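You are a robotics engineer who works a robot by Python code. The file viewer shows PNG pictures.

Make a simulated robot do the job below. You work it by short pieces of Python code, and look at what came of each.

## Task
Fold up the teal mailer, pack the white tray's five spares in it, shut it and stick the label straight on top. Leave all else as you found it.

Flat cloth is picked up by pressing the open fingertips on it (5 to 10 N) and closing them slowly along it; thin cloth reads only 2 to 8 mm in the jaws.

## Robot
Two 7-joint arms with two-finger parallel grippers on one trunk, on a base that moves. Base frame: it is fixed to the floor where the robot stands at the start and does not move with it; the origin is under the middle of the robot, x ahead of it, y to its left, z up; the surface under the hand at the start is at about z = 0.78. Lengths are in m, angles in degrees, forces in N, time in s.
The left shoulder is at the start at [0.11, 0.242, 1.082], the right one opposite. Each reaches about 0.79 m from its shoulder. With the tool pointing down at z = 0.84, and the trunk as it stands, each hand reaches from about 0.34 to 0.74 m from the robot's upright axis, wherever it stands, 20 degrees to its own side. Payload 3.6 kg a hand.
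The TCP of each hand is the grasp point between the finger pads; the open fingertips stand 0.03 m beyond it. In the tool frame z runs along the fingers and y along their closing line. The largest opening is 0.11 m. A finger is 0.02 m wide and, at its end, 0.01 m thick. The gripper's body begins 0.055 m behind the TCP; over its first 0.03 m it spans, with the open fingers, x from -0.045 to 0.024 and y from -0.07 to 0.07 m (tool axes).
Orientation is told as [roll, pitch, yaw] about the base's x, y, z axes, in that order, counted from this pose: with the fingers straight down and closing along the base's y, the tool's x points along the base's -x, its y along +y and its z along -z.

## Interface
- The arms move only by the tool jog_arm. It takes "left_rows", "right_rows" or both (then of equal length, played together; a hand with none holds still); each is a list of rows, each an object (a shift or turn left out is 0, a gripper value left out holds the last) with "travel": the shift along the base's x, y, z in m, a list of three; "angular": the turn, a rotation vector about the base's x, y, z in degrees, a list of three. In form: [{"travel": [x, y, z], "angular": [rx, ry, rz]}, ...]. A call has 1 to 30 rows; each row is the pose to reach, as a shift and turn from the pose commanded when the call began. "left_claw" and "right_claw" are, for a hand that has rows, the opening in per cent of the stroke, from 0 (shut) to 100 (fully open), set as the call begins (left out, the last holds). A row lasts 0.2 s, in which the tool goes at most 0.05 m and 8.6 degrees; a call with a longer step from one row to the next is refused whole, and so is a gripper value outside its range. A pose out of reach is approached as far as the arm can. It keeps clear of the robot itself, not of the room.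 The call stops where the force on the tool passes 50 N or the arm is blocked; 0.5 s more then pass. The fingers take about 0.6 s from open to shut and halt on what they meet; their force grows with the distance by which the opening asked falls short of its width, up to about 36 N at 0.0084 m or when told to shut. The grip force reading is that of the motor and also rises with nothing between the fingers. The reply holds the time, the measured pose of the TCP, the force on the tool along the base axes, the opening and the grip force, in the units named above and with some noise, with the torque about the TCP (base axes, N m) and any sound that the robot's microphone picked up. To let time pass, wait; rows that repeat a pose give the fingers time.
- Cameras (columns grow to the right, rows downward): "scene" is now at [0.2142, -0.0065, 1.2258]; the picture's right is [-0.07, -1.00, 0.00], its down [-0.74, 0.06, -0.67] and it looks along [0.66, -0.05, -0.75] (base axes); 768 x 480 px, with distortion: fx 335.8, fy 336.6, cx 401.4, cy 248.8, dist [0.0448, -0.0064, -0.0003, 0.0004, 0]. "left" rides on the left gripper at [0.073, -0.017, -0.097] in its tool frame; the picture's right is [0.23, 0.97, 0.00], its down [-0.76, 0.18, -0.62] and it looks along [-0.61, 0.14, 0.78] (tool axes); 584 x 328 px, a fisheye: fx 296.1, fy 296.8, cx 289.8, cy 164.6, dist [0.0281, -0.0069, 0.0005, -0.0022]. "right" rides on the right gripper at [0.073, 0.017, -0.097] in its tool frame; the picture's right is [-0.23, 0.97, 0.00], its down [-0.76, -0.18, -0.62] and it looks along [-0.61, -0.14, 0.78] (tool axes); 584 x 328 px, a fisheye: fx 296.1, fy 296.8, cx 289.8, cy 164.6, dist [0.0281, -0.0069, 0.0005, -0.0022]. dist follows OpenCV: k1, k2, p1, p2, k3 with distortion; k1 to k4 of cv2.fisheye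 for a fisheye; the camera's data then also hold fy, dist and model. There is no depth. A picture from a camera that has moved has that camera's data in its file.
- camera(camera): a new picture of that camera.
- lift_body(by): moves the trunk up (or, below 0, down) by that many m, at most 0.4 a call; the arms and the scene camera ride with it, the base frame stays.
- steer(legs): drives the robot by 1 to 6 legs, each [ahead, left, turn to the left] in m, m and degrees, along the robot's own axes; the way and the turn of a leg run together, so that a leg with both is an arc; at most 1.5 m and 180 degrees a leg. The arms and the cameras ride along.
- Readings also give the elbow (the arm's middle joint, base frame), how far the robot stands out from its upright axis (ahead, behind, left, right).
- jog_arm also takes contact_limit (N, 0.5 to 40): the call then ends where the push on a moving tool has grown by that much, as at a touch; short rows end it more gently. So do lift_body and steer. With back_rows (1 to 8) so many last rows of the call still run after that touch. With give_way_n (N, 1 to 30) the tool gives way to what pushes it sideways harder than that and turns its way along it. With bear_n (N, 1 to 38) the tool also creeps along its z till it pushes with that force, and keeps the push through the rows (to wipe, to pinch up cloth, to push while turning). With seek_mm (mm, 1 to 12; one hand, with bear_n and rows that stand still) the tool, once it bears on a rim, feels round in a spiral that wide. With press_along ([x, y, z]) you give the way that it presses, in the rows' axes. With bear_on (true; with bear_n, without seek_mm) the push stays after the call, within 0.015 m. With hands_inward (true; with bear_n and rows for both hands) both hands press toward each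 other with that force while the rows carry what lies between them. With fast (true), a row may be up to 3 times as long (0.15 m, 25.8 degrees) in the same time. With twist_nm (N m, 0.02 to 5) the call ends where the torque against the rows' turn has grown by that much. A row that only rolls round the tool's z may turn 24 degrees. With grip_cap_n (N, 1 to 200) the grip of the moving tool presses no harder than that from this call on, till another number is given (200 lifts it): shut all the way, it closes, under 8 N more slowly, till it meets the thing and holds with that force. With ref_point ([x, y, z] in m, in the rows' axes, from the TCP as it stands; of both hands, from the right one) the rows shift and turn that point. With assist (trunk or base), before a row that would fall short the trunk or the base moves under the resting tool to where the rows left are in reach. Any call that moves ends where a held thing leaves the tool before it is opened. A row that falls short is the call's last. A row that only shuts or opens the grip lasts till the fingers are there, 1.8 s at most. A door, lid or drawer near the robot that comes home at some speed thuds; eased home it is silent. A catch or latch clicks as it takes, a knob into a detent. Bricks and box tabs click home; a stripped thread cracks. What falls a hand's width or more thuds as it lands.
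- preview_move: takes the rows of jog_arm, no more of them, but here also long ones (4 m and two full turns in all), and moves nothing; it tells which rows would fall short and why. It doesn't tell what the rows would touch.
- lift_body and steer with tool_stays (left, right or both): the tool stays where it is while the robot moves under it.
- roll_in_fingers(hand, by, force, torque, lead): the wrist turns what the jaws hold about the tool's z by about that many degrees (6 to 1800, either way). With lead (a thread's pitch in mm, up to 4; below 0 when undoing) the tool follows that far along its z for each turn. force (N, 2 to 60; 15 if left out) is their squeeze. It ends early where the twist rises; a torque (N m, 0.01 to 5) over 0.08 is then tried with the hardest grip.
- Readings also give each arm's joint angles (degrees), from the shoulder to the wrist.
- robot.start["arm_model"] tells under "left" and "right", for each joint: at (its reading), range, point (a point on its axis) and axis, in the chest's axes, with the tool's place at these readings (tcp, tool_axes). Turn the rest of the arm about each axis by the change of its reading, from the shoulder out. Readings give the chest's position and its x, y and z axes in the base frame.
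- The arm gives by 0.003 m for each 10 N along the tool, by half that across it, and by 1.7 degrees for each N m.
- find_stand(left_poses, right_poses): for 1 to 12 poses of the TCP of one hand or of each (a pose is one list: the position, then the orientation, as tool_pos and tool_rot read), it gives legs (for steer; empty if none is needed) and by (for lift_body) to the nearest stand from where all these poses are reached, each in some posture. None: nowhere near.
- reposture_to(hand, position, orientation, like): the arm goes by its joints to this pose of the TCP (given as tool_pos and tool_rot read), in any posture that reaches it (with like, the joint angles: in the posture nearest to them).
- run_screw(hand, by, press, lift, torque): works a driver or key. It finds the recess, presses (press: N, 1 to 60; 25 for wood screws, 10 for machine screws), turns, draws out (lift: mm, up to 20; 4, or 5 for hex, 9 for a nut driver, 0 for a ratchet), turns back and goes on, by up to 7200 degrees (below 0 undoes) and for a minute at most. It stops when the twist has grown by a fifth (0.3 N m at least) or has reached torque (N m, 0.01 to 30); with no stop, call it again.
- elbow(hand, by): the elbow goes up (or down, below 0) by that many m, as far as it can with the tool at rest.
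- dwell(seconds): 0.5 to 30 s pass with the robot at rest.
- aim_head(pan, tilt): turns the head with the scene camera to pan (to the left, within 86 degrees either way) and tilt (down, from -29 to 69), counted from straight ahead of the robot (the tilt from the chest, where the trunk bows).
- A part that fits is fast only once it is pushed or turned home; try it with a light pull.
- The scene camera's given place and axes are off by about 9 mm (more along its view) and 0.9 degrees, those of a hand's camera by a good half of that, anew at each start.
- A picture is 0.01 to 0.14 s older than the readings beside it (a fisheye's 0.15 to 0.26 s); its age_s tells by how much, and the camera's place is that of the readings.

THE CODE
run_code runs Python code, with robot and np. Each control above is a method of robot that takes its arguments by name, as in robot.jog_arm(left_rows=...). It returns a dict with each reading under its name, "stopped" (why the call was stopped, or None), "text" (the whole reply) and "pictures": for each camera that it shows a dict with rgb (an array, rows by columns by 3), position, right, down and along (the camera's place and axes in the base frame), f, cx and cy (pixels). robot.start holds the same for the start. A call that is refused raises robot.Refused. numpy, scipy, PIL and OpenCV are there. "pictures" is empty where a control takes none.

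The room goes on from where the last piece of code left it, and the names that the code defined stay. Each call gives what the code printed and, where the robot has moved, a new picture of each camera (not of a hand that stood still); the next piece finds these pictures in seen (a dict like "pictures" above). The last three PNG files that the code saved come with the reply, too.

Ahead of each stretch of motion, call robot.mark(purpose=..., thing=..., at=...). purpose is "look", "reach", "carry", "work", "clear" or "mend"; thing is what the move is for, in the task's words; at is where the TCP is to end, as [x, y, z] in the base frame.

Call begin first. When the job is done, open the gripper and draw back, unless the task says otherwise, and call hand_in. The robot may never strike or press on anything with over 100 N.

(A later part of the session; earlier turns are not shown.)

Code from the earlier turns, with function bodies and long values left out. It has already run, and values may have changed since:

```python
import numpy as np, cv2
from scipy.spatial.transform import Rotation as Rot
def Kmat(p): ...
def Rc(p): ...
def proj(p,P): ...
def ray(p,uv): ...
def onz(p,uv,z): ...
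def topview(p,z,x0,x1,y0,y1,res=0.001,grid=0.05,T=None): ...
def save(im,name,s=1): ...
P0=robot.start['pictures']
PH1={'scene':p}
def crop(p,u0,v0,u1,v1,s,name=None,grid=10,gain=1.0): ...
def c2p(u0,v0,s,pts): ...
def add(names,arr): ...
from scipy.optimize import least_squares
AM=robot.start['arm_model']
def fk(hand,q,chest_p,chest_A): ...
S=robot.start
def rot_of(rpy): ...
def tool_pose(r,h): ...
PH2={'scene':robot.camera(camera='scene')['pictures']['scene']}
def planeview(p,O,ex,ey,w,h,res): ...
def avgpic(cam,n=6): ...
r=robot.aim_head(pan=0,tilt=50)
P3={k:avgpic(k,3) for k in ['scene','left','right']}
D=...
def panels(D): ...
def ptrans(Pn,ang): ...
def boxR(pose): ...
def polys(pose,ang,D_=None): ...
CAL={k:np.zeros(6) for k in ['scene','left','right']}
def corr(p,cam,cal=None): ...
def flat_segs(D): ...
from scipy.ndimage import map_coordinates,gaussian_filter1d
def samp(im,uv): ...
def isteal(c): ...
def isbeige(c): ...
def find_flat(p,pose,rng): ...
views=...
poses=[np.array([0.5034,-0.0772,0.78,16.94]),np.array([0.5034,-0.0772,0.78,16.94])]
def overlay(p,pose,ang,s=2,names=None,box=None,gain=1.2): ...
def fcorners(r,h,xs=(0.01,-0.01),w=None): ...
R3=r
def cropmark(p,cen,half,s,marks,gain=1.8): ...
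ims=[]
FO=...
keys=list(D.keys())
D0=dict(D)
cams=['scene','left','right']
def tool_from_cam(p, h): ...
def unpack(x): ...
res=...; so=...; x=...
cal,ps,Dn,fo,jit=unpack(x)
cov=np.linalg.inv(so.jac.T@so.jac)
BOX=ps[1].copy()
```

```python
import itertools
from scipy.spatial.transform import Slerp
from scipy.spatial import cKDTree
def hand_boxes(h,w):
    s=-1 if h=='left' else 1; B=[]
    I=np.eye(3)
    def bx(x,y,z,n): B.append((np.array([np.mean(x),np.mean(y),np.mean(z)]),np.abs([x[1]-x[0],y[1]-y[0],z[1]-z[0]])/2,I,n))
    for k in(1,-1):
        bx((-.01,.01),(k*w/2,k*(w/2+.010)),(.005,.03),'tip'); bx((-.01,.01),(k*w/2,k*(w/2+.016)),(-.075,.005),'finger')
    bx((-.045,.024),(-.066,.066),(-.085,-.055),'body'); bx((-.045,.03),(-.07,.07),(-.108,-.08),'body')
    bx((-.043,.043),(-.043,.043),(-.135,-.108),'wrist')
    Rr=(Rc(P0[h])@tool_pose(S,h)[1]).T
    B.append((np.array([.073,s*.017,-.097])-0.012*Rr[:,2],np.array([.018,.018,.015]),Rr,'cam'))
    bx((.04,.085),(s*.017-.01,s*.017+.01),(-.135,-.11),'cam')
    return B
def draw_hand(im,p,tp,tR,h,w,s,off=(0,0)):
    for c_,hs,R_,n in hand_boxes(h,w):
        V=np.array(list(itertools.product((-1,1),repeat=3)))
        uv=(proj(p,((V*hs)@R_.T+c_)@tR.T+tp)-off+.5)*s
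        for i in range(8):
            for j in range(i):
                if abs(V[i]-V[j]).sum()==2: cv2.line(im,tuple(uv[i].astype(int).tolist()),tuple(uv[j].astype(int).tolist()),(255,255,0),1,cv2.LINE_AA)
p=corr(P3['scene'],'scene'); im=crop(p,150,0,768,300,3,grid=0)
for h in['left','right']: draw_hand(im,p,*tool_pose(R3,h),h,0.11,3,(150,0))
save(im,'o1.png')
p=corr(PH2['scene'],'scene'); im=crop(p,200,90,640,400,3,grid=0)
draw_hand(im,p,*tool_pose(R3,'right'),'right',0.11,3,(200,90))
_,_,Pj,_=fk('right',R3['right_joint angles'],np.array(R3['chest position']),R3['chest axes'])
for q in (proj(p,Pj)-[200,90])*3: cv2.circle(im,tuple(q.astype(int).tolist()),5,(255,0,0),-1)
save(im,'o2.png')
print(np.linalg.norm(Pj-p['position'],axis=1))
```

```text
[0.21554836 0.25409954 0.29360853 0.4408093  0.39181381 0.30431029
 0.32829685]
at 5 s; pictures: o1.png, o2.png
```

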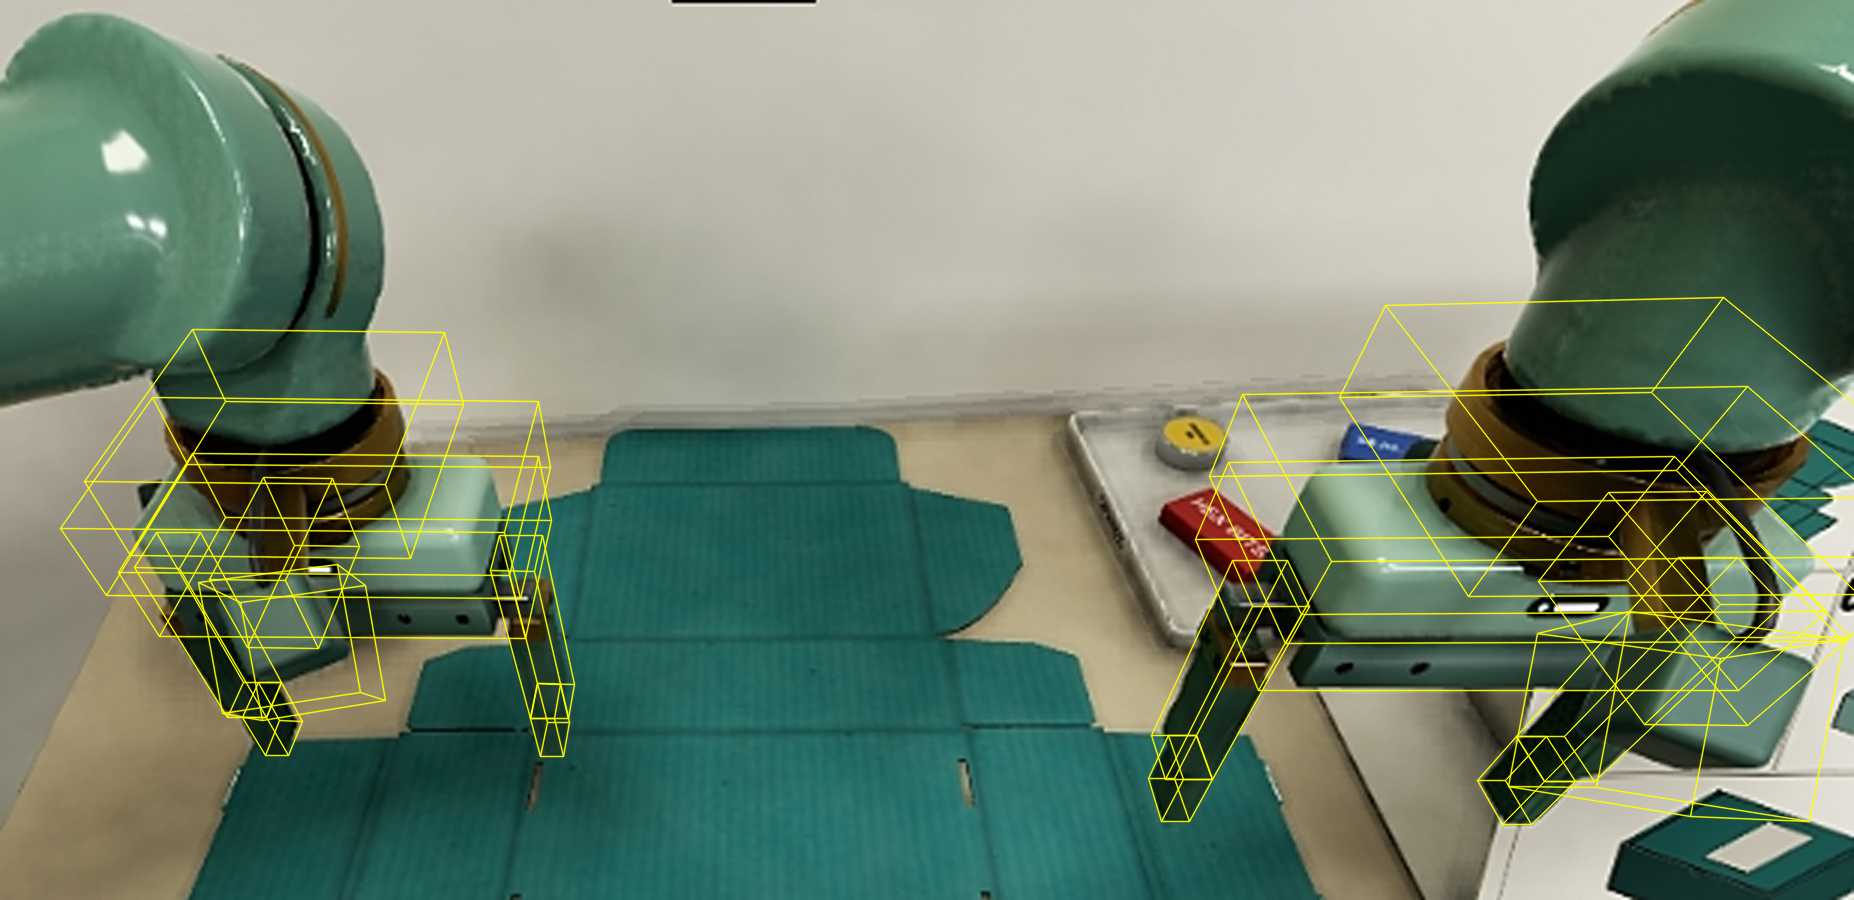

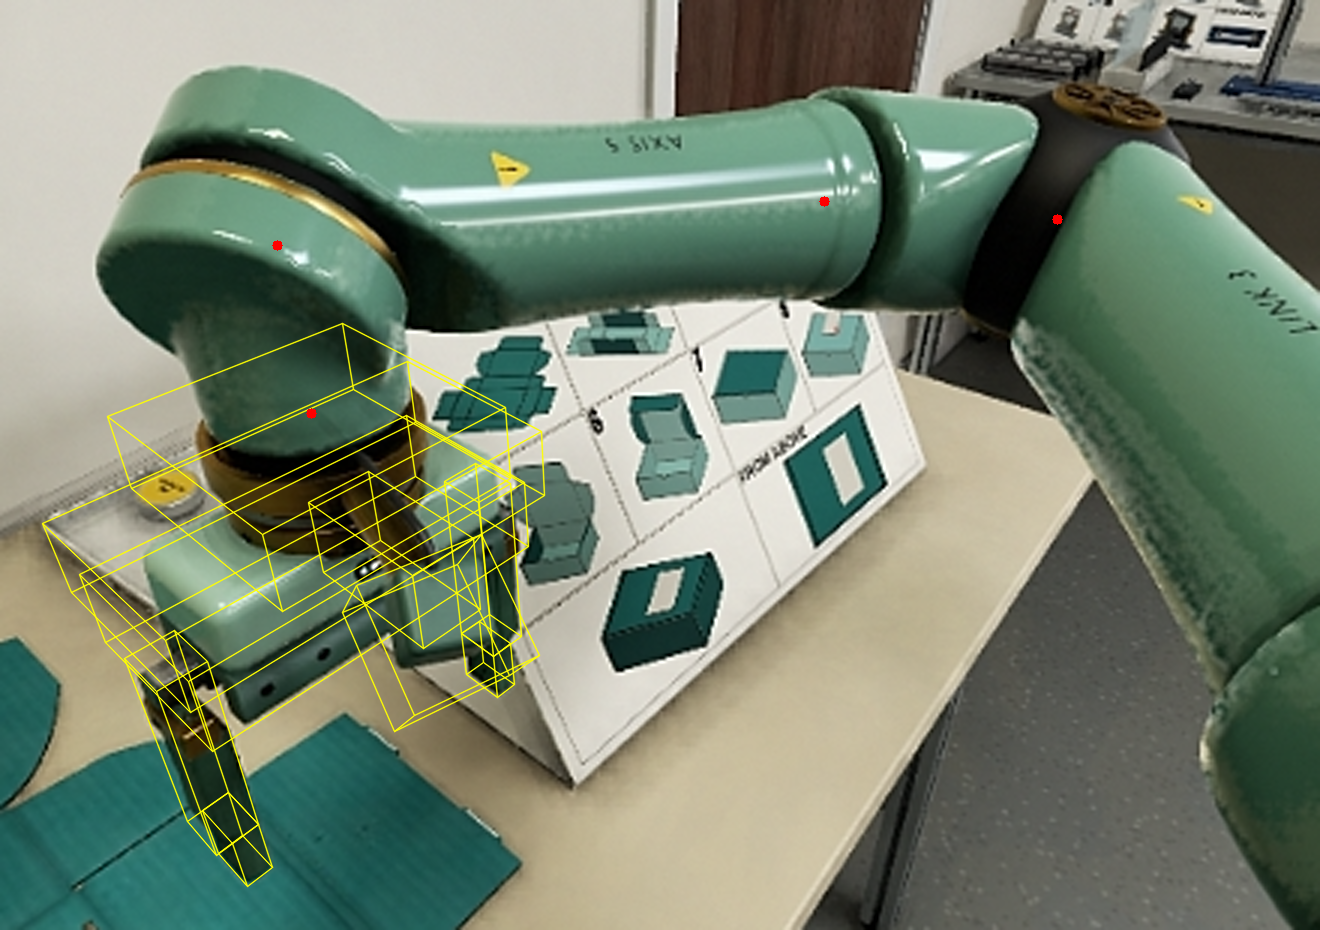

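```python
ST={'r':R3}; CMD={h:tool_pose(R3,h) for h in('left','right')}; OPEN={'left':0.11,'right':0.11}
def b2w(p): return boxR(BOX)@np.asarray(p,float)+BOX[:3]
def w2b(p): return (np.asarray(p,float)-BOX[:3])@boxR(BOX)
def ori(yaw=0,pitch=0,roll=0):
    return boxR(BOX)@Rot.from_euler('xyz',[roll,pitch,0],degrees=True).as_matrix()@Rot.from_euler('z',yaw,degrees=True).as_matrix()@np.diag([-1.,1,-1])
def pose(p,yaw=0,pitch=0,roll=0,pt=(0,0,0.03),R=None):
    R=ori(yaw,pitch,roll) if R is None else R
    return (b2w(p)-R@np.array(pt,float),R)
def rdist(A,B): return np.degrees(Rot.from_matrix(B@A.T).magnitude())
def dense(way,rad=0.03):
    # way: list of (pos,R); corners are rounded
    P=np.array([w[0] for w in way]); out=[]
    def lerp(a,b,t): return (a[0]*(1-t)+b[0]*t,Rot.from_rotvec(t*Rot.from_matrix(b[1]@a[1].T).as_rotvec()).as_matrix()@a[1])
    def L(a,b): return max(np.linalg.norm(a[0]-b[0]),rdist(a[1],b[1])*0.002,1e-6)
    cur=way[0]; out=[cur]
    for i in range(1,len(way)):
        if i<len(way)-1 and rad>0:
            a=lerp(way[i],way[i-1],min(.5,rad/L(way[i],way[i-1]))); b=lerp(way[i],way[i+1],min(.5,rad/L(way[i],way[i+1])))
            out+=[lerp(cur,a,t) for t in np.linspace(0,1,8)[1:]]
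            out+=[lerp(lerp(a,way[i],t),lerp(way[i],b,t),t) for t in np.linspace(0,1,8)[1:]]; cur=b
        else:
            out+=[lerp(cur,way[i],t) for t in np.linspace(0,1,8)[1:]]; cur=way[i]
    return out,lerp
def nrows(way,step,astep,rad):
    d,_=dense(way,rad)
    return sum(max(np.linalg.norm(a[0]-b[0])/step,rdist(a[1],b[1])/astep) for a,b in zip(d,d[1:]))
def resample(way,n,step,astep,rad,ease=True):
    d,lerp=dense(way,rad)
    s=np.r_[0,np.cumsum([max(np.linalg.norm(a[0]-b[0])/step,rdist(a[1],b[1])/astep,1e-9) for a,b in zip(d,d[1:])])]
    w=np.ones(n)
    if ease and n>=4: w[0]=.5;w[-1]=.4;w[-2]=.8
    out=[]
    for t in np.cumsum(w)/w.sum()*s[-1]:
        i=min(np.searchsorted(s,t-1e-12),len(s)-1); i=max(i,1)
        out.append(lerp(d[i-1],d[i],min(1,(t-s[i-1])/(s[i]-s[i-1]))))
    return out
def plan(left=None,right=None,step=0.04,astep=8.0,rad=0.03,ease=True,n=None,start=None):
    st=start or CMD
    ways={h:[st[h]]+list(w) for h,w in(('left',left),('right',right)) if w}
    need=max(nrows(w,step,astep,rad) for w in ways.values())
    if n is None:
        n=max(1,int(np.ceil(need)))
        if ease and n>=3: n=int(np.ceil(need+1.3))
    return {h:resample(w,n,step,astep,rad,ease) for h,w in ways.items()}
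def rows_of(h,ps,base=None):
    p0,R0_=base or CMD[h]
    return [{'travel':(p-p0).round(5).tolist(),'angular':np.degrees(Rot.from_matrix(R@R0_.T).as_rotvec()).round(3).tolist()} for p,R in ps]
def ik(h,tp,tR,q0,ch=None):
    r=ST['r']; cp,cA=ch or (np.array(r['chest position']),r['chest axes']); q=np.array(q0,float); rg=np.array(AM[h]['range'])
    for it in range(40):
        p,R,P,A=fk(h,q,cp,cA); er=np.r_[tp-p,0.2*Rot.from_matrix(tR@R.T).as_rotvec()]
        if np.linalg.norm(er)<3e-4: break
        J=np.vstack([np.cross(A,p-P).T,0.2*A.T]); Wt=np.ones(7)
        for _ in range(2):
            dq=Wt*(J.T@np.linalg.solve((J*Wt)@J.T+1e-4*np.eye(6),er))
            Wt=np.where(((q<rg[:,0]+12)&(dq<0))|((q>rg[:,1]-12)&(dq>0)),0.02,1.)
        dq=np.degrees(dq); dq*=min(1,10/max(abs(dq).max(),1e-9)); q=np.clip(q+dq,rg[:,0]+1,rg[:,1]-1)
    return q,np.linalg.norm(er),P
def hand_pts(h,w,tp,tR,skip=()):
    out=[]
    for c_,hs,R_,n in hand_boxes(h,w):
        if n in skip: continue
        if n=='wrist':
            th=np.linspace(0,6.28,16); out+=[np.c_[.038*np.cos(th),.038*np.sin(th),np.full(16,z)] for z in(-.11,-.125,-.14)]; continue
        g=[np.linspace(-a,a,max(2,int(2*a/0.012)+1)) for a in hs]
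        G=np.array(list(itertools.product(*g))); G=G[(abs(abs(G)-hs)<1e-9).any(1)]
        out.append(G@R_.T+c_)
    return np.vstack(out)@tR.T+tp
_HP={}
def hpts(h,w,tp,tR,skip=()):
    k=(h,round(w,3),skip)
    if k not in _HP: _HP[k]=hand_pts(h,w,np.zeros(3),np.eye(3),skip)
    return _HP[k]@tR.T+tp
def arm_balls(P):
    B=[(P[5],.055),(P[6],.04),(P[3],.06)]+[(P[4]*(1-t)+P[5]*t,.042) for t in np.linspace(0,1,8)]+[((P[3]+P[4])/2,.05)]+[(P[2]*(1-t)+P[3]*t,.052) for t in np.linspace(0,1,6)]
    return np.array([b[0] for b in B]),np.array([b[1] for b in B])
pc=corr(PH2['scene'],'scene'); BL=onz(pc,np.array([980,881])/2.5-.5,0.78)[0]; BR=onz(pc,np.array([1272,611])/2.5-.5,0.78)[0]
eb=(BR-BL)/np.linalg.norm(BR-BL); nb=np.array([-eb[1],eb[0],0]); print('board',w2b(BL).round(3),w2b(BR).round(3))
BOARD=np.array([BL+eb*s+t*(nb*.15+np.array([0,0,.26]))*k+(1-k)*nb*t*.15 for s in np.linspace(0,.424,22) for t in np.linspace(0,1,16) for k in((1,) if s>0 else np.linspace(0,1,12))])
BT=cKDTree(BOARD)
def box_pts(ang,names=None,res=0.008):
    from matplotlib.path import Path
    Pn=panels(D);T=ptrans(Pn,ang);out=[]
    for n in Pn:
        if names and n not in names: continue
        q=np.array(Pn[n][3]); G=np.array(list(itertools.product(np.arange(q[:,0].min(),q[:,0].max(),res),np.arange(q[:,1].min(),q[:,1].max(),res))))
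        G=G[[cv2.pointPolygonTest((q*1000).astype(np.float32),(float(g[0]*1000),float(g[1]*1000)),False)>=0 for g in G]]
        G=np.vstack([G]+[np.linspace(q[i],q[(i+1)%len(q)],int(np.linalg.norm(q[i]-q[(i+1)%len(q)])/res)+2) for i in range(len(q))])
        out.append(np.c_[G,np.zeros(len(G))]@T[n][0].T+T[n][1])
    return np.vstack(out)@boxR(BOX).T+BOX[:3]
import inspect
def box_pts(ang,names=None,res=0.008):
    Pn=panels(D);T=ptrans(Pn,ang);out=[]
    for n in Pn:
        if names and n not in names: continue
        q=np.array(Pn[n][3]); G=np.array(list(itertools.product(np.arange(q[:,0].min(),q[:,0].max(),res),np.arange(q[:,1].min(),q[:,1].max(),res))))
        G=G[[cv2.pointPolygonTest((q*1000).astype(np.float32),(float(g[0]*1000),float(g[1]*1000)),False)>=0 for g in G]]
        G=np.vstack([G]+[np.linspace(q[i],q[(i+1)%len(q)],int(np.linalg.norm(q[i]-q[(i+1)%len(q)])/res)+2) for i in range(len(q))])
        out.append(np.c_[G,np.zeros(len(G))]@T[n][0].T+T[n][1])
    return np.vstack(out)@boxR(BOX).T+BOX[:3]
def check(pl,w=None,obst=None,q0=None,start=None,every=1,verbose=False):
    w={**OPEN,**(w or {})}; st=start or CMD; n=len(next(iter(pl.values()))); q=dict(q0 or {h:ST['r'][h+'_joint angles'] for h in st}); worst={}
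    OT=cKDTree(obst) if obst is not None else None
    for i in range(n):
        H={};Bs={};row={}
        for h in st:
            tp,tR=pl[h][i] if h in pl else st[h]
            q[h],er,P=ik(h,tp,tR,q[h]); H[h]=hpts(h,w[h],tp,tR); Bs[h]=arm_balls(P)
            row[h[0]+'_ik']=-er
            if h=='right': row['board']=min(BT.query(H[h])[0].min(),(BT.query(Bs[h][0])[0]-Bs[h][1]).min())
            if OT is not None and h in pl:
                row[h[0]+'_obst']=min(OT.query(hpts(h,w[h],tp,tR,('tip','finger')))[0].min(),(OT.query(Bs[h][0])[0]-Bs[h][1]).min())
                row[h[0]+'_fing']=OT.query(hpts(h,w[h],tp,tR,('body','wrist','cam')))[0].min()
            if h in pl: row[h[0]+'_low']=hpts(h,w[h],tp,tR,('tip','finger'))[:,2].min()-0.78
        Tl=cKDTree(H['left']);Tr=cKDTree(H['right'])
        dd=np.linalg.norm(Bs['left'][0][:,None]-Bs['right'][0][None],axis=2)-Bs['left'][1][:,None]-Bs['right'][1][None]
        row['hands']=min(Tl.query(H['right'])[0].min(),dd.min(),(Tl.query(Bs['right'][0])[0]-Bs['right'][1]).min(),(Tr.query(Bs['left'][0])[0]-Bs['left'][1]).min())
        if verbose: print(i,{k:round(float(v),3) for k,v in row.items()})
        for k,v in row.items():
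            if k not in worst or v<worst[k][0]: worst[k]=(round(float(v),3),i)
    print(n,'rows',worst,{h:np.round(q[h]).astype(int).tolist() for h in pl})
    return q
def preview(pl):
    r=robot.preview_move(**{h+'_rows':rows_of(h,ps[:30]) for h,ps in pl.items()}); print(r['text'][:700])
def show(r):
    for h in('left','right'):
        tp,tR=tool_pose(r,h)
        e_=Rot.from_matrix(boxR(BOX).T@tR@np.diag([-1.,1,-1])).as_euler('zxy',degrees=True)
        print(h,'tip',(w2b(tp+tR[:,2]*.03)*1000).round(1),'yaw,roll,pitch',e_.round(1),'F',(np.array(r[h+'_force'])@boxR(BOX)).round(1),'M',(np.array(r[h+'_moment'])@boxR(BOX)).round(2),'w',r[h+'_grip_width'],r[h+'_grasp_force'],'q',np.round(r[h+'_joint angles']).astype(int).tolist())
    ex=[l for l in r['text'].split('\n') if not l.startswith(('left_','right_','trunk','robot x','stands','chest','head pan'))]
    print(r['stopped'],'|',' ; '.join(ex))
def resync(r,h):
    tp,tR=tool_pose(r,h); F=np.array(r[h+'_force']); Fz=tR[:,2]*(F@tR[:,2])
    if np.linalg.norm(F)<1.8: CMD[h]=(tp,tR)
    else: CMD[h]=(tp-0.0003*Fz-0.00015*(F-Fz),CMD[h][1] if rdist(CMD[h][1],tR)<1.5 else tR)
def go(pl,lw=None,rw=None,quiet=False,**kw):
    n=len(next(iter(pl.values())))
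    for i0 in range(0,n,30):
        a={h+'_rows':rows_of(h,ps[i0:i0+30]) for h,ps in pl.items()}
        if lw is not None: a['left_claw']=float(np.clip(lw/0.11*100,0,100)); OPEN['left']=lw
        if rw is not None: a['right_claw']=float(np.clip(rw/0.11*100,0,100)); OPEN['right']=rw
        r=robot.jog_arm(**a,**kw); ST['r']=r
        for h,ps in pl.items():
            CMD[h]=ps[i0:i0+30][-1]
            if r['stopped'] or 'bear_n' in kw or 'give_way_n' in kw or np.linalg.norm(CMD[h][0]-tool_pose(r,h)[0])>0.008: resync(r,h)
        if r['stopped']: break
    if not quiet: show(r)
    return r
def mark(purpose,thing,ps): robot.mark(purpose=purpose,thing=thing,at=[round(float(v),3) for v in ps[0]])
def pics(cams=('scene','left','right'),n=2): return {k:corr(avgpic(k,n),k) for k in cams}
wL=0.08
ptL=(0,-wL/2,0.03)   # pad edge of the near finger at yaw -90
print(ori(-90).T@boxR(BOX)[:,0])
L1=pose((-0.166,0.085,0.003),-90,-3.5,pt=ptL)
Rh=pose((0.015,-0.06,0.004),-15)
pl=plan(left=[pose((-0.166,0.095,0.04),-80,-3.5,pt=ptL),L1],right=[pose((0.012,-0.07,0.05),-15),Rh])
q=check(pl,{'left':wL}); preview(pl)
arc=[pose((-0.0824-0.07*np.cos(t),0.085,0.07*np.sin(t)-0.001),-90,-3.5,pt=ptL) for t in np.radians(np.arange(10,141,10))]
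check({'left':arc},{'left':wL},q0=q,start={'left':L1,'right':Rh})
```

```text
board [-0.063 -0.339 -0.003] [-0.058 -0.766 -0.003]
[-2.50555822e-16  1.00000000e+00  0.00000000e+00]
13 rows {'l_ik': (-0.0, 12), 'l_low': (0.089, 12), 'r_ik': (-0.0, 12), 'board': (0.092, 0), 'r_low': (0.092, 12), 'hands': (0.035, 12)} {'left': [76, 30, -77, 129, 113, -130, 50], 'right': [94, 19, -89, 89, -134, 106, -128]}
every row is in reach
14 rows {'l_ik': (-0.0, 13), 'l_low': (0.097, 0), 'r_ik': (-0.0, 13), 'board': (0.096, 13), 'hands': (0.025, 12)} {'left': [81, 24, -66, 100, 117, -133, 28]}
at 5 s; pictures: scene
```

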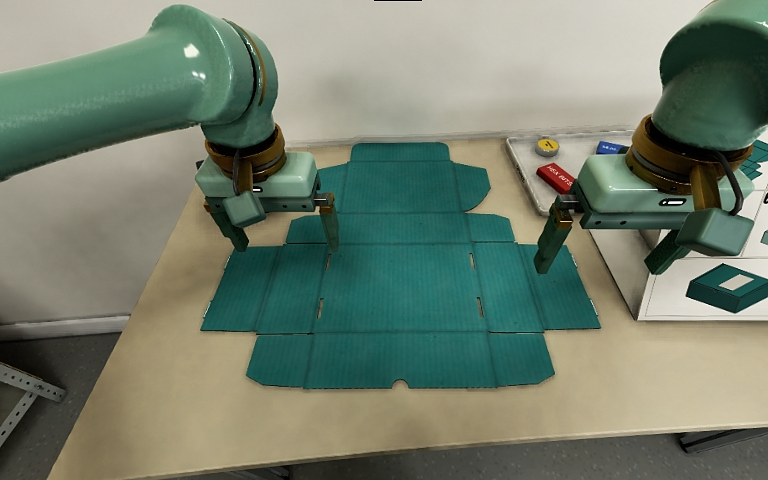

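```python
L1=pose((-0.165,0.085,0.004),-90,-3.5,pt=ptL); Rh=pose((0.015,-0.06,0.005),-15)
pl=plan(left=[pose((-0.165,0.095,0.04),-80,-3.5,pt=ptL),L1],right=[pose((0.012,-0.07,0.05),-15),Rh])
mark('reach','teal mailer: front wall and base',L1)
r=go(pl,lw=wL)
mark('work','teal mailer: hold the base down',pose((0.015,-0.06,0.0),-15))
r=go({'right':[CMD['right']]*2},bear_n=18,bear_on=True)
mark('reach','teal mailer: front wall edge',pose((-0.165,0.085,-0.003),-90,-3.5,pt=ptL))
r=go({'left':[pose((-0.165,0.085,z),-90,-3.5,pt=ptL) for z in np.arange(0.002,-0.0085,-0.0015)]},contact_limit=2.5)
```

```text
left tip [-127.2   85.7    6.9] yaw,roll,pitch [-89.9   0.1  -3.3] F [ 0.5 -0.4 -0.3] M [-0.   -0.01 -0.01] w 0.0801 0.0 q [77, 31, -78, 129, 113, -130, 50]
right tip [ 15.1 -60.8   3.5] yaw,roll,pitch [-14.7  -0.3   0.1] F [ 0.1 -1.7  0.4] M [ 0.03 -0.01  0.01] w 0.11 0.0 q [94, 19, -90, 90, -133, 106, -128]
None | time_s: 8.4 ; left joints allow a turn about the tool's z of: [240.0, -130.0] ; right joints allow a turn about the tool's z of: [320.0, -50.0]
left tip [-127.    84.6    7.1] yaw,roll,pitch [-89.9   0.2  -3.4] F [0.6 0.5 0.2] M [ 0.04 -0.03  0.02] w 0.0801 0.1 q [77, 31, -78, 129, 113, -129, 50]
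right tip [ 15.1 -62.1   0.6] yaw,roll,pitch [-14.8  -0.   -0.1] F [-2.7 -2.8 19.3] M [0.05 0.05 0.12] w 0.1097 0.0 q [94, 19, -90, 89, -134, 105, -128]
None | time_s: 9.1 ; right joints allow a turn about the tool's z of: [320.0, -50.0]
left tip [-128.4   86.2   -0. ] yaw,roll,pitch [-90.    0.2  -3.2] F [-0.5  0.7  1.2] M [-0.01  0.03 -0.01] w 0.0802 0.5 q [76, 31, -78, 129, 111, -129, 49]
right tip [ 15.1 -62.1   0.6] yaw,roll,pitch [-14.8  -0.   -0.1] F [-1.3 -0.4 18.5] M [-0.01  0.08 -0.01] w 0.1097 0.1 q [94, 19, -90, 89, -134, 105, -128]
stopped in row 6 (left hand): the force on the tool changed by as much as was asked; the commanded pose now lies on the row's line, as far along as the tool got | time_s: 10.9 ; left joints allow a turn about the tool's z of: [240.0, -130.0] ; stopped in row 6 (left hand): the force on the tool changed by as much as was asked; the commanded pose now lies on the row's line, as far along as the tool got
at 11 s; pictures: scene, right, left
```

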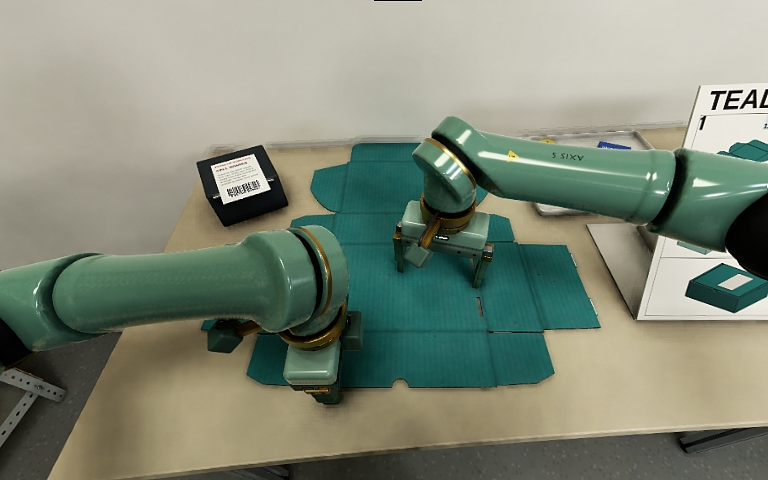

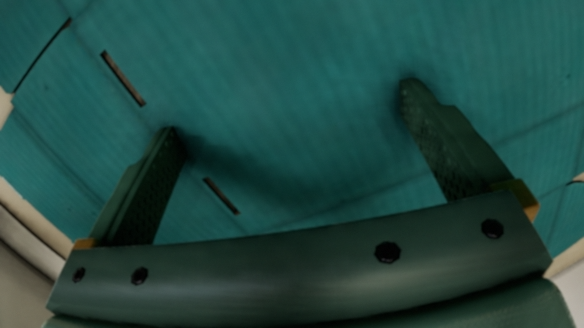

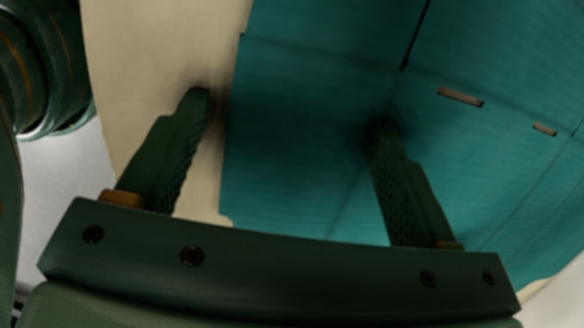

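```python
P4=pics()
def shift(ps,d): return (ps[0]+boxR(BOX)@np.asarray(d,float),ps[1])
c0=CMD['left']
mark('reach','teal mailer: front wall edge',shift(c0,(0.011,0,0)))
r=go({'left':[shift(c0,(d,0,0.0002)) for d in (0.004,0.007,0.0085,0.010,0.011,0.012,0.013,0.014,0.015)]},contact_limit=4.5)
r2=robot.camera(camera='left'); 
p=corr(r2['pictures']['left'],'left'); save(overlay(p,BOX,{},gain=2.0),'o1.png')
```

```text
left tip [-116.6   86.5    0.3] yaw,roll,pitch [-90.1   0.2  -3.1] F [-0.9  0.4 -0.8] M [ 0.03  0.04 -0.04] w 0.0804 1.7 q [76, 31, -77, 127, 112, -129, 47]
right tip [ 15.3 -62.2   0.6] yaw,roll,pitch [-15.   -0.1  -0.2] F [-0.9 -3.  17.5] M [-0.09  0.1   0.01] w 0.1098 0.0 q [94, 19, -90, 89, -134, 105, -128]
stopped in row 7 (left hand): the force on the tool changed by as much as was asked; the commanded pose now lies on the row's line, as far along as the tool got | time_s: 12.8 ; left joints allow a turn about the tool's z of: [230.0, -130.0] ; stopped in row 7 (left hand): the force on the tool changed by as much as was asked; the commanded pose now lies on the row's line, as far along as the tool got
at 13 s; pictures: scene, left, o1.png
```

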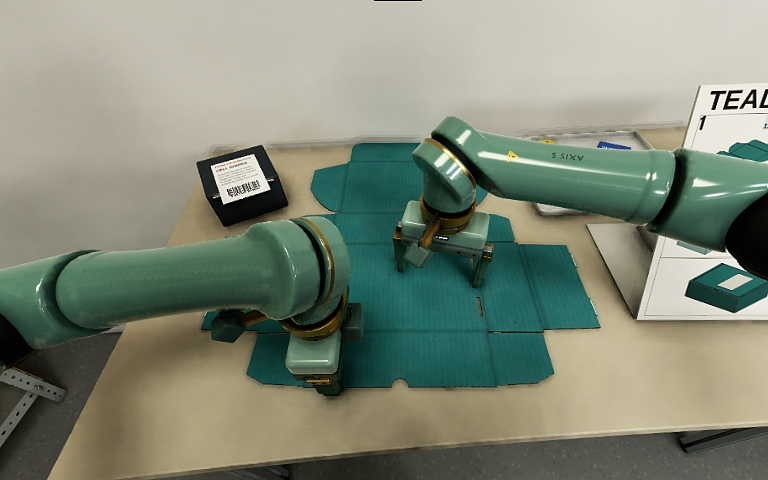

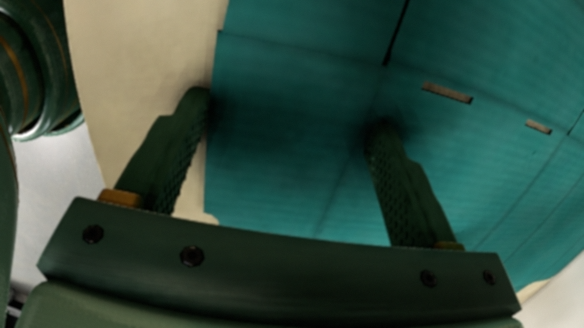

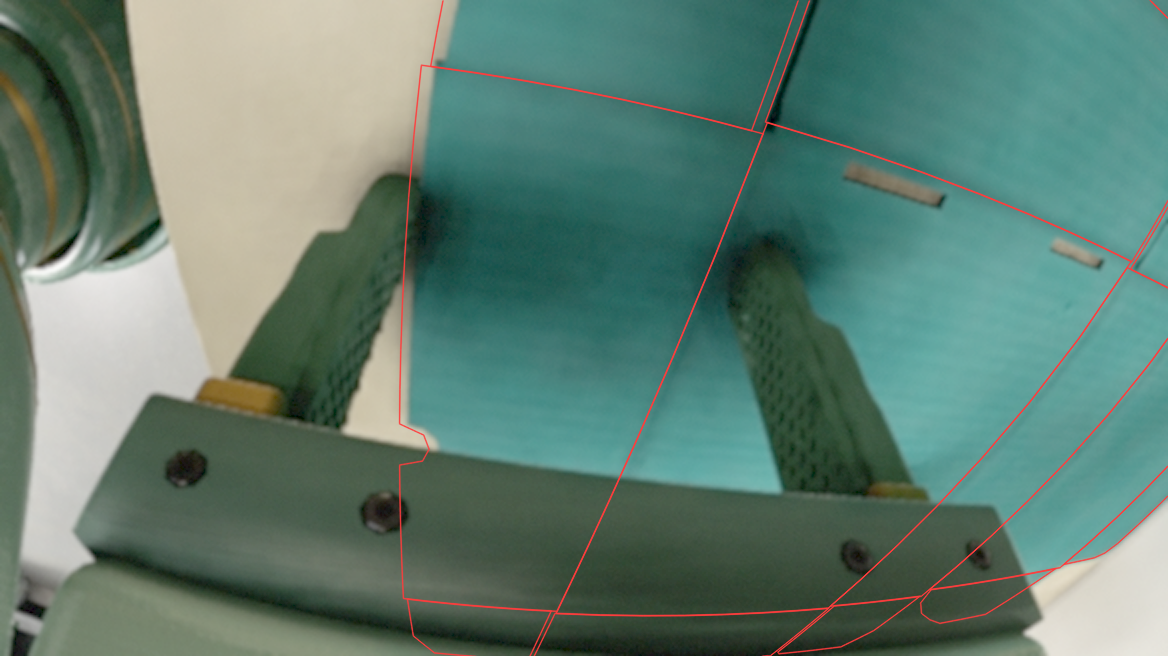

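```python
D['hf']=0.0752
tp,tR=tool_pose(r,'left'); E0=w2b(tp+tR@np.array(ptL)); print(E0, w2b(CMD['left'][0]+CMD['left'][1]@np.array(ptL)))
Hn=np.array([E0[0]+0.0748,E0[1],-0.0005])
RL=CMD['left'][1]
def arcF(phi,rr): 
    a0=np.arctan2(E0[2]-Hn[2],0.0748); t=np.radians(phi)+a0
    return pose(Hn+np.array([-rr*np.cos(t),0,rr*np.sin(t)]),pt=ptL,R=RL)
rows=[arcF(0,0.0728),arcF(0.7,0.0718)]+[arcF(ph,0.0718) for ph in (3,7,13,20,27,34,41,48,53)]
mark('work','teal mailer: raise the front wall',rows[-1])
r=go({'left':rows})
P5=pics()
save(overlay(P5['left'],BOX,{'F':53},gain=2.0),'o1.png')
```

```text
[-0.15653382  0.08650896 -0.00187916] [-0.15653382  0.08650896 -0.00187916]
left tip [-86.7  85.8  60.2] yaw,roll,pitch [-89.9  -0.3  -3.6] F [ 0.3 -0.4 -0.8] M [-0.02 -0.02 -0.01] w 0.08 0.0 q [86, 30, -75, 123, 122, -129, 46]
right tip [ 15.2 -61.2   0.5] yaw,roll,pitch [-15.1  -0.1  -0.2] F [ 0.1 -2.3 18.6] M [-0.08  0.09 -0.06] w 0.1099 0.2 q [94, 19, -90, 89, -134, 105, -128]
None | time_s: 15.3 ; left joints allow a turn about the tool's z of: [240.0, -140.0]
at 15 s; pictures: scene, left, o1.png
```

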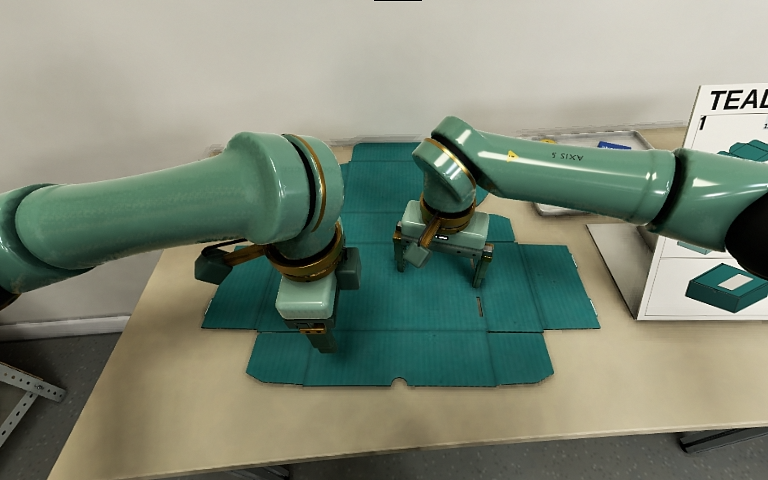

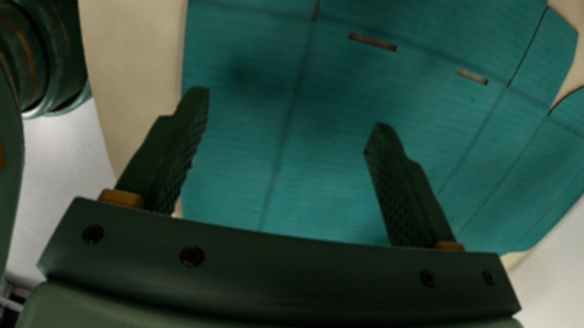

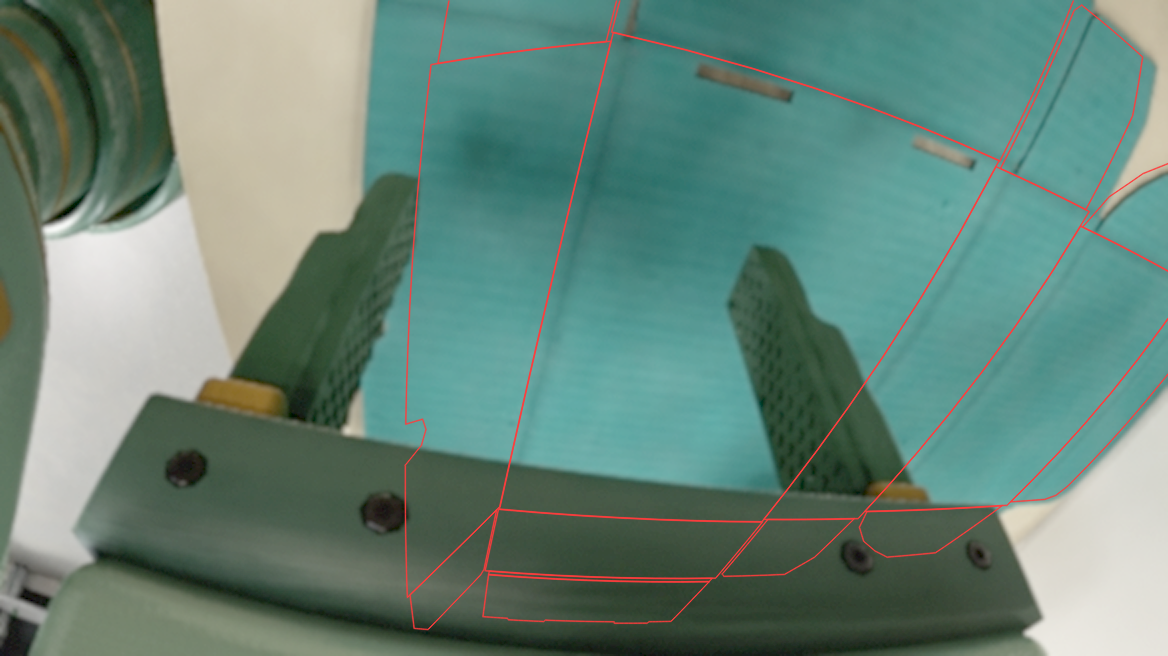

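```python
def fit_flat(ps,pose0,rngs=(6,4,3),skip=lambda X:False):
    pose_=np.array(pose0,float)
    for rng in rngs:
        G=flat_segs(D); obs=[]
        for k,p in ps.items():
            ob=[o for o in find_flat(p,pose_,rng if k!='scene' else min(rng,4)) if not skip(np.array(G[o[0]][0])*(1-o[1])+np.array(G[o[0]][1])*o[1])]
            if ob: obs.append((p,ob))
        def res(x):
            ps_=np.array([x[0],x[1],pose0[2],x[2]]); out=[]
            for p,ob in obs:
                X=np.array([np.r_[np.array(G[g][0])*(1-f)+np.array(G[g][1])*f,0] for g,f,_,_ in ob])@boxR(ps_).T+ps_[:3]
                out.append(((proj(p,X)-np.array([o[2] for o in ob]))*np.array([o[3] for o in ob])).sum(1)/0.6)
            return np.concatenate(out)
        so=least_squares(res,pose_[[0,1,3]],loss='soft_l1',x_scale=[.001,.001,.3]); pose_[[0,1,3]]=so.x
    print(pose_.round(4),'d',(w2b(pose_[:3])*1000).round(1),round(pose_[3]-BOX[3],2),[len(o) for _,o in obs],np.median(abs(so.fun)).round(2))
    return pose_
for k in P4: fit_flat({k:P4[k]},BOX)
for k in P5: fit_flat({k:P5[k]},BOX,(9,6,3))
B5=fit_flat(P5,BOX,(9,6,3))
save(overlay(P5['left'],B5,{},gain=2.0),'o1.png')
save(overlay(P5['scene'],B5,{},s=4,box=(180,220,620,420)),'o2.png')
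crop(P5['scene'],180,220,620,420,4,'o3.png')
None
```

```text
[ 0.505  -0.0708  0.7827 17.5013] d [-0.8  0.5  0. ] 0.04 [93] 0.4
[ 0.5094 -0.068   0.7827 17.1242] d [4.1 1.9 0. ] -0.34 [40] 0.68
[ 0.5056 -0.0696  0.7827 17.4332] d [0.1 1.5 0. ] -0.03 [22] 0.35
[ 0.5061 -0.0704  0.7827 17.1704] d [0.3 0.5 0. ] -0.29 [95] 0.42
[ 0.5131 -0.0668  0.7827 16.526 ] d [8.  1.9 0. ] -0.94 [72] 2.76
[ 0.5095 -0.07    0.7827 17.1458] d [ 3.6 -0.1  0. ] -0.32 [25] 0.49
[ 0.5083 -0.0697  0.7827 17.092 ] d [2.6 0.6 0. ] -0.37 [80, 42, 26] 1.26
at 15 s; pictures: o1.png, o2.png, o3.png
```

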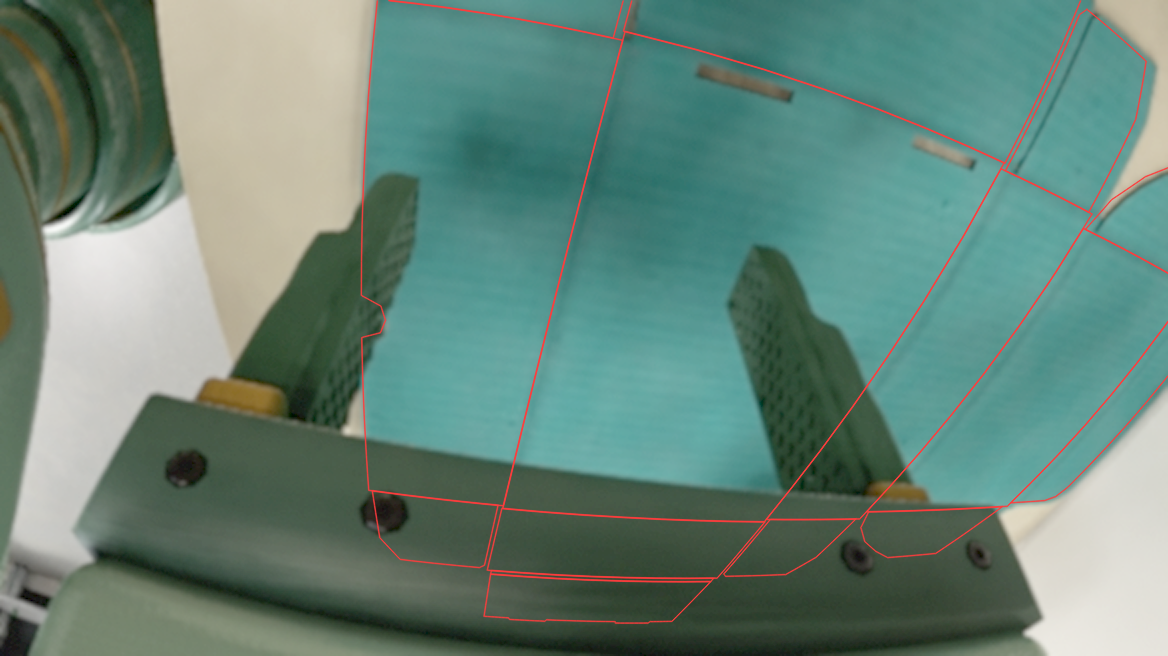

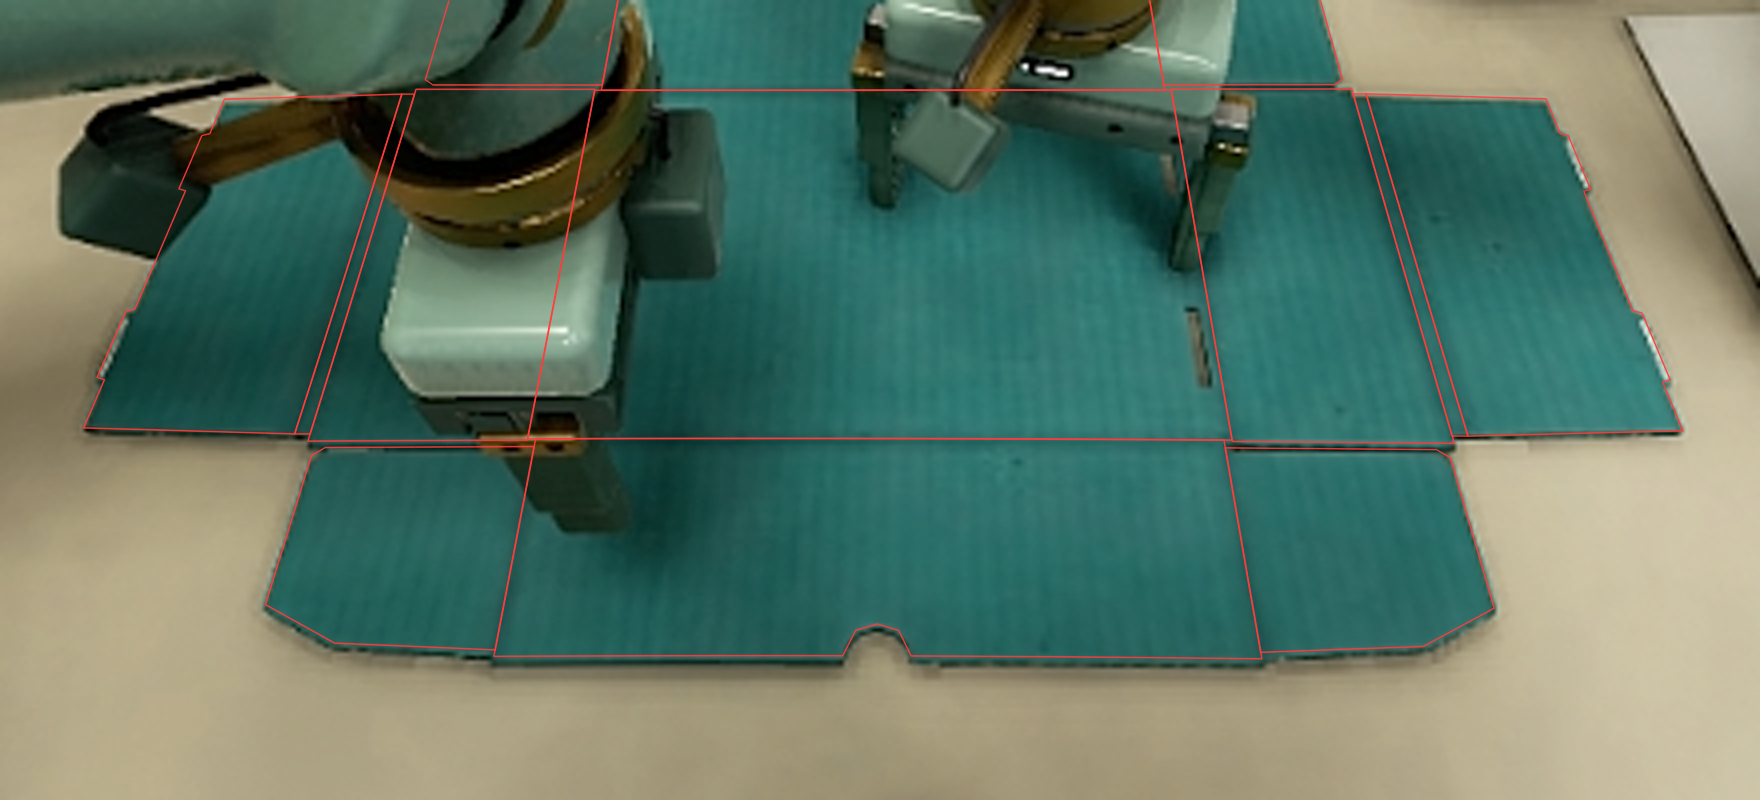

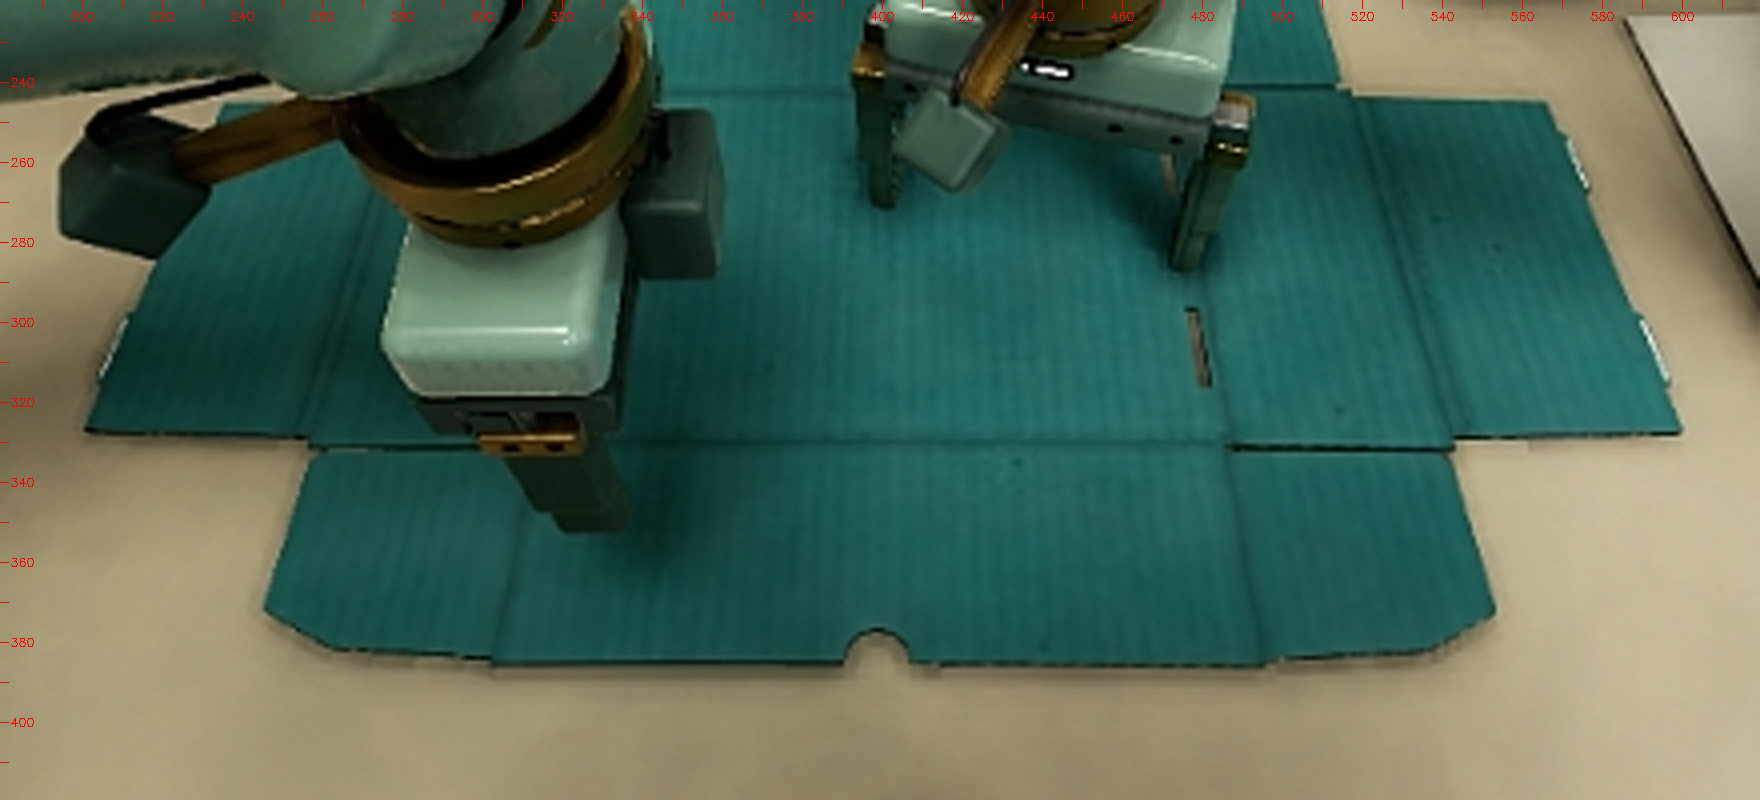

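```python
def btop(p,u0,u1,v0,v1,res=0.0005,w=0.0,grid=0.02,gain=1.5):
    q=dict(p); q['rgb']=(255*(p['rgb']/255.)**(1/gain)).astype(np.uint8)
    return topview(q,w,u0,u1,v0,v1,res,grid=grid,T=lambda P:P@boxR(BOX).T+BOX[:3])
save(np.hstack([btop(P4['left'],-0.2,0.12,-0.05,0.2,0.0004),btop(P5['left'],-0.2,0.12,-0.05,0.2,0.0004)]),'o1.png')
def ana(a,b):
    g=lambda p:cv2.cvtColor(p['rgb'],cv2.COLOR_RGB2GRAY)
    return np.dstack([g(a),g(b),g(b)])
save((255*(ana(P4['scene'],P5['scene'])/255.)**0.7).astype(np.uint8),'o2.png',2.5)
save((255*(ana(P4['right'],P5['right'])/255.)**0.6).astype(np.uint8),'o3.png',2.5)
for k in P4: print(k,(w2b(P4[k]['position'])*1000).round(1),(w2b(P5[k]['position'])*1000).round(1),P4[k]['along'].round(4),P5[k]['along'].round(4))
print(r['text'])
```

```text
scene [-300.1   -4.4  445. ] [-299.8   -4.5  445. ] [ 0.6084  0.1954 -0.7692] [ 0.6082  0.1954 -0.7694]
left [-151.5  158.6  123.8] [-112.   158.1  182.9] [ 0.3651 -0.5285 -0.7664] [ 0.3676 -0.5331 -0.762 ]
right [-46.3 -24.7 123.3] [-45.4 -25.4 124. ] [ 0.6158 -0.1095 -0.7802] [ 0.6187 -0.114  -0.7773]
time_s: 15.3
left_tool_pos: [0.3957, -0.0156, 0.8728]
left_tool_rot: [3.6, -0.3, -72.5]
left_force: [0.4, -0.3, -0.8]
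left_moment: [-0.01, -0.02, -0.01]
left_grip_width: 0.08
left_grasp_force: 0.0
left_joint angles: [86.5, 30.4, -75.0, 123.0, 122.4, -128.8, 45.5]
left_elbow: [0.2745, 0.2435, 0.9997]
right_tool_pos: [0.5387, -0.1248, 0.8132]
right_tool_rot: [0.0, -0.2, 2.4]
right_force: [0.8, -2.2, 18.6]
right_still pressing with: 18
right_moment: [-0.1, 0.06, -0.06]
right_grip_width: 0.1099
right_grasp_force: 0.2
right_joint angles: [93.6, 18.6, -89.6, 89.2, -133.6, 105.0, -127.9]
right_elbow: [0.4955, -0.41, 1.0244]
left joints allow a turn about the tool's z of: [240.0, -140.0]
trunk travel left (down, up): [-0.2, 0.563]
robot x, y, heading: [0.0184, -0.2285, 16.7]
stands out: [0.588, 0.29, 0.441, 0.373]
chest position: [0.1039, -0.2017, 1.0864]
chest axes: [[0.9271, 0.2785, -0.2507], [-0.2877, 0.9577, 0.0], [0.2401, 0.0721, 0.9681]]
head pan, tilt: [0.1, 50.0]
at 15 s; pictures: o1.png, o2.png, o3.png
```

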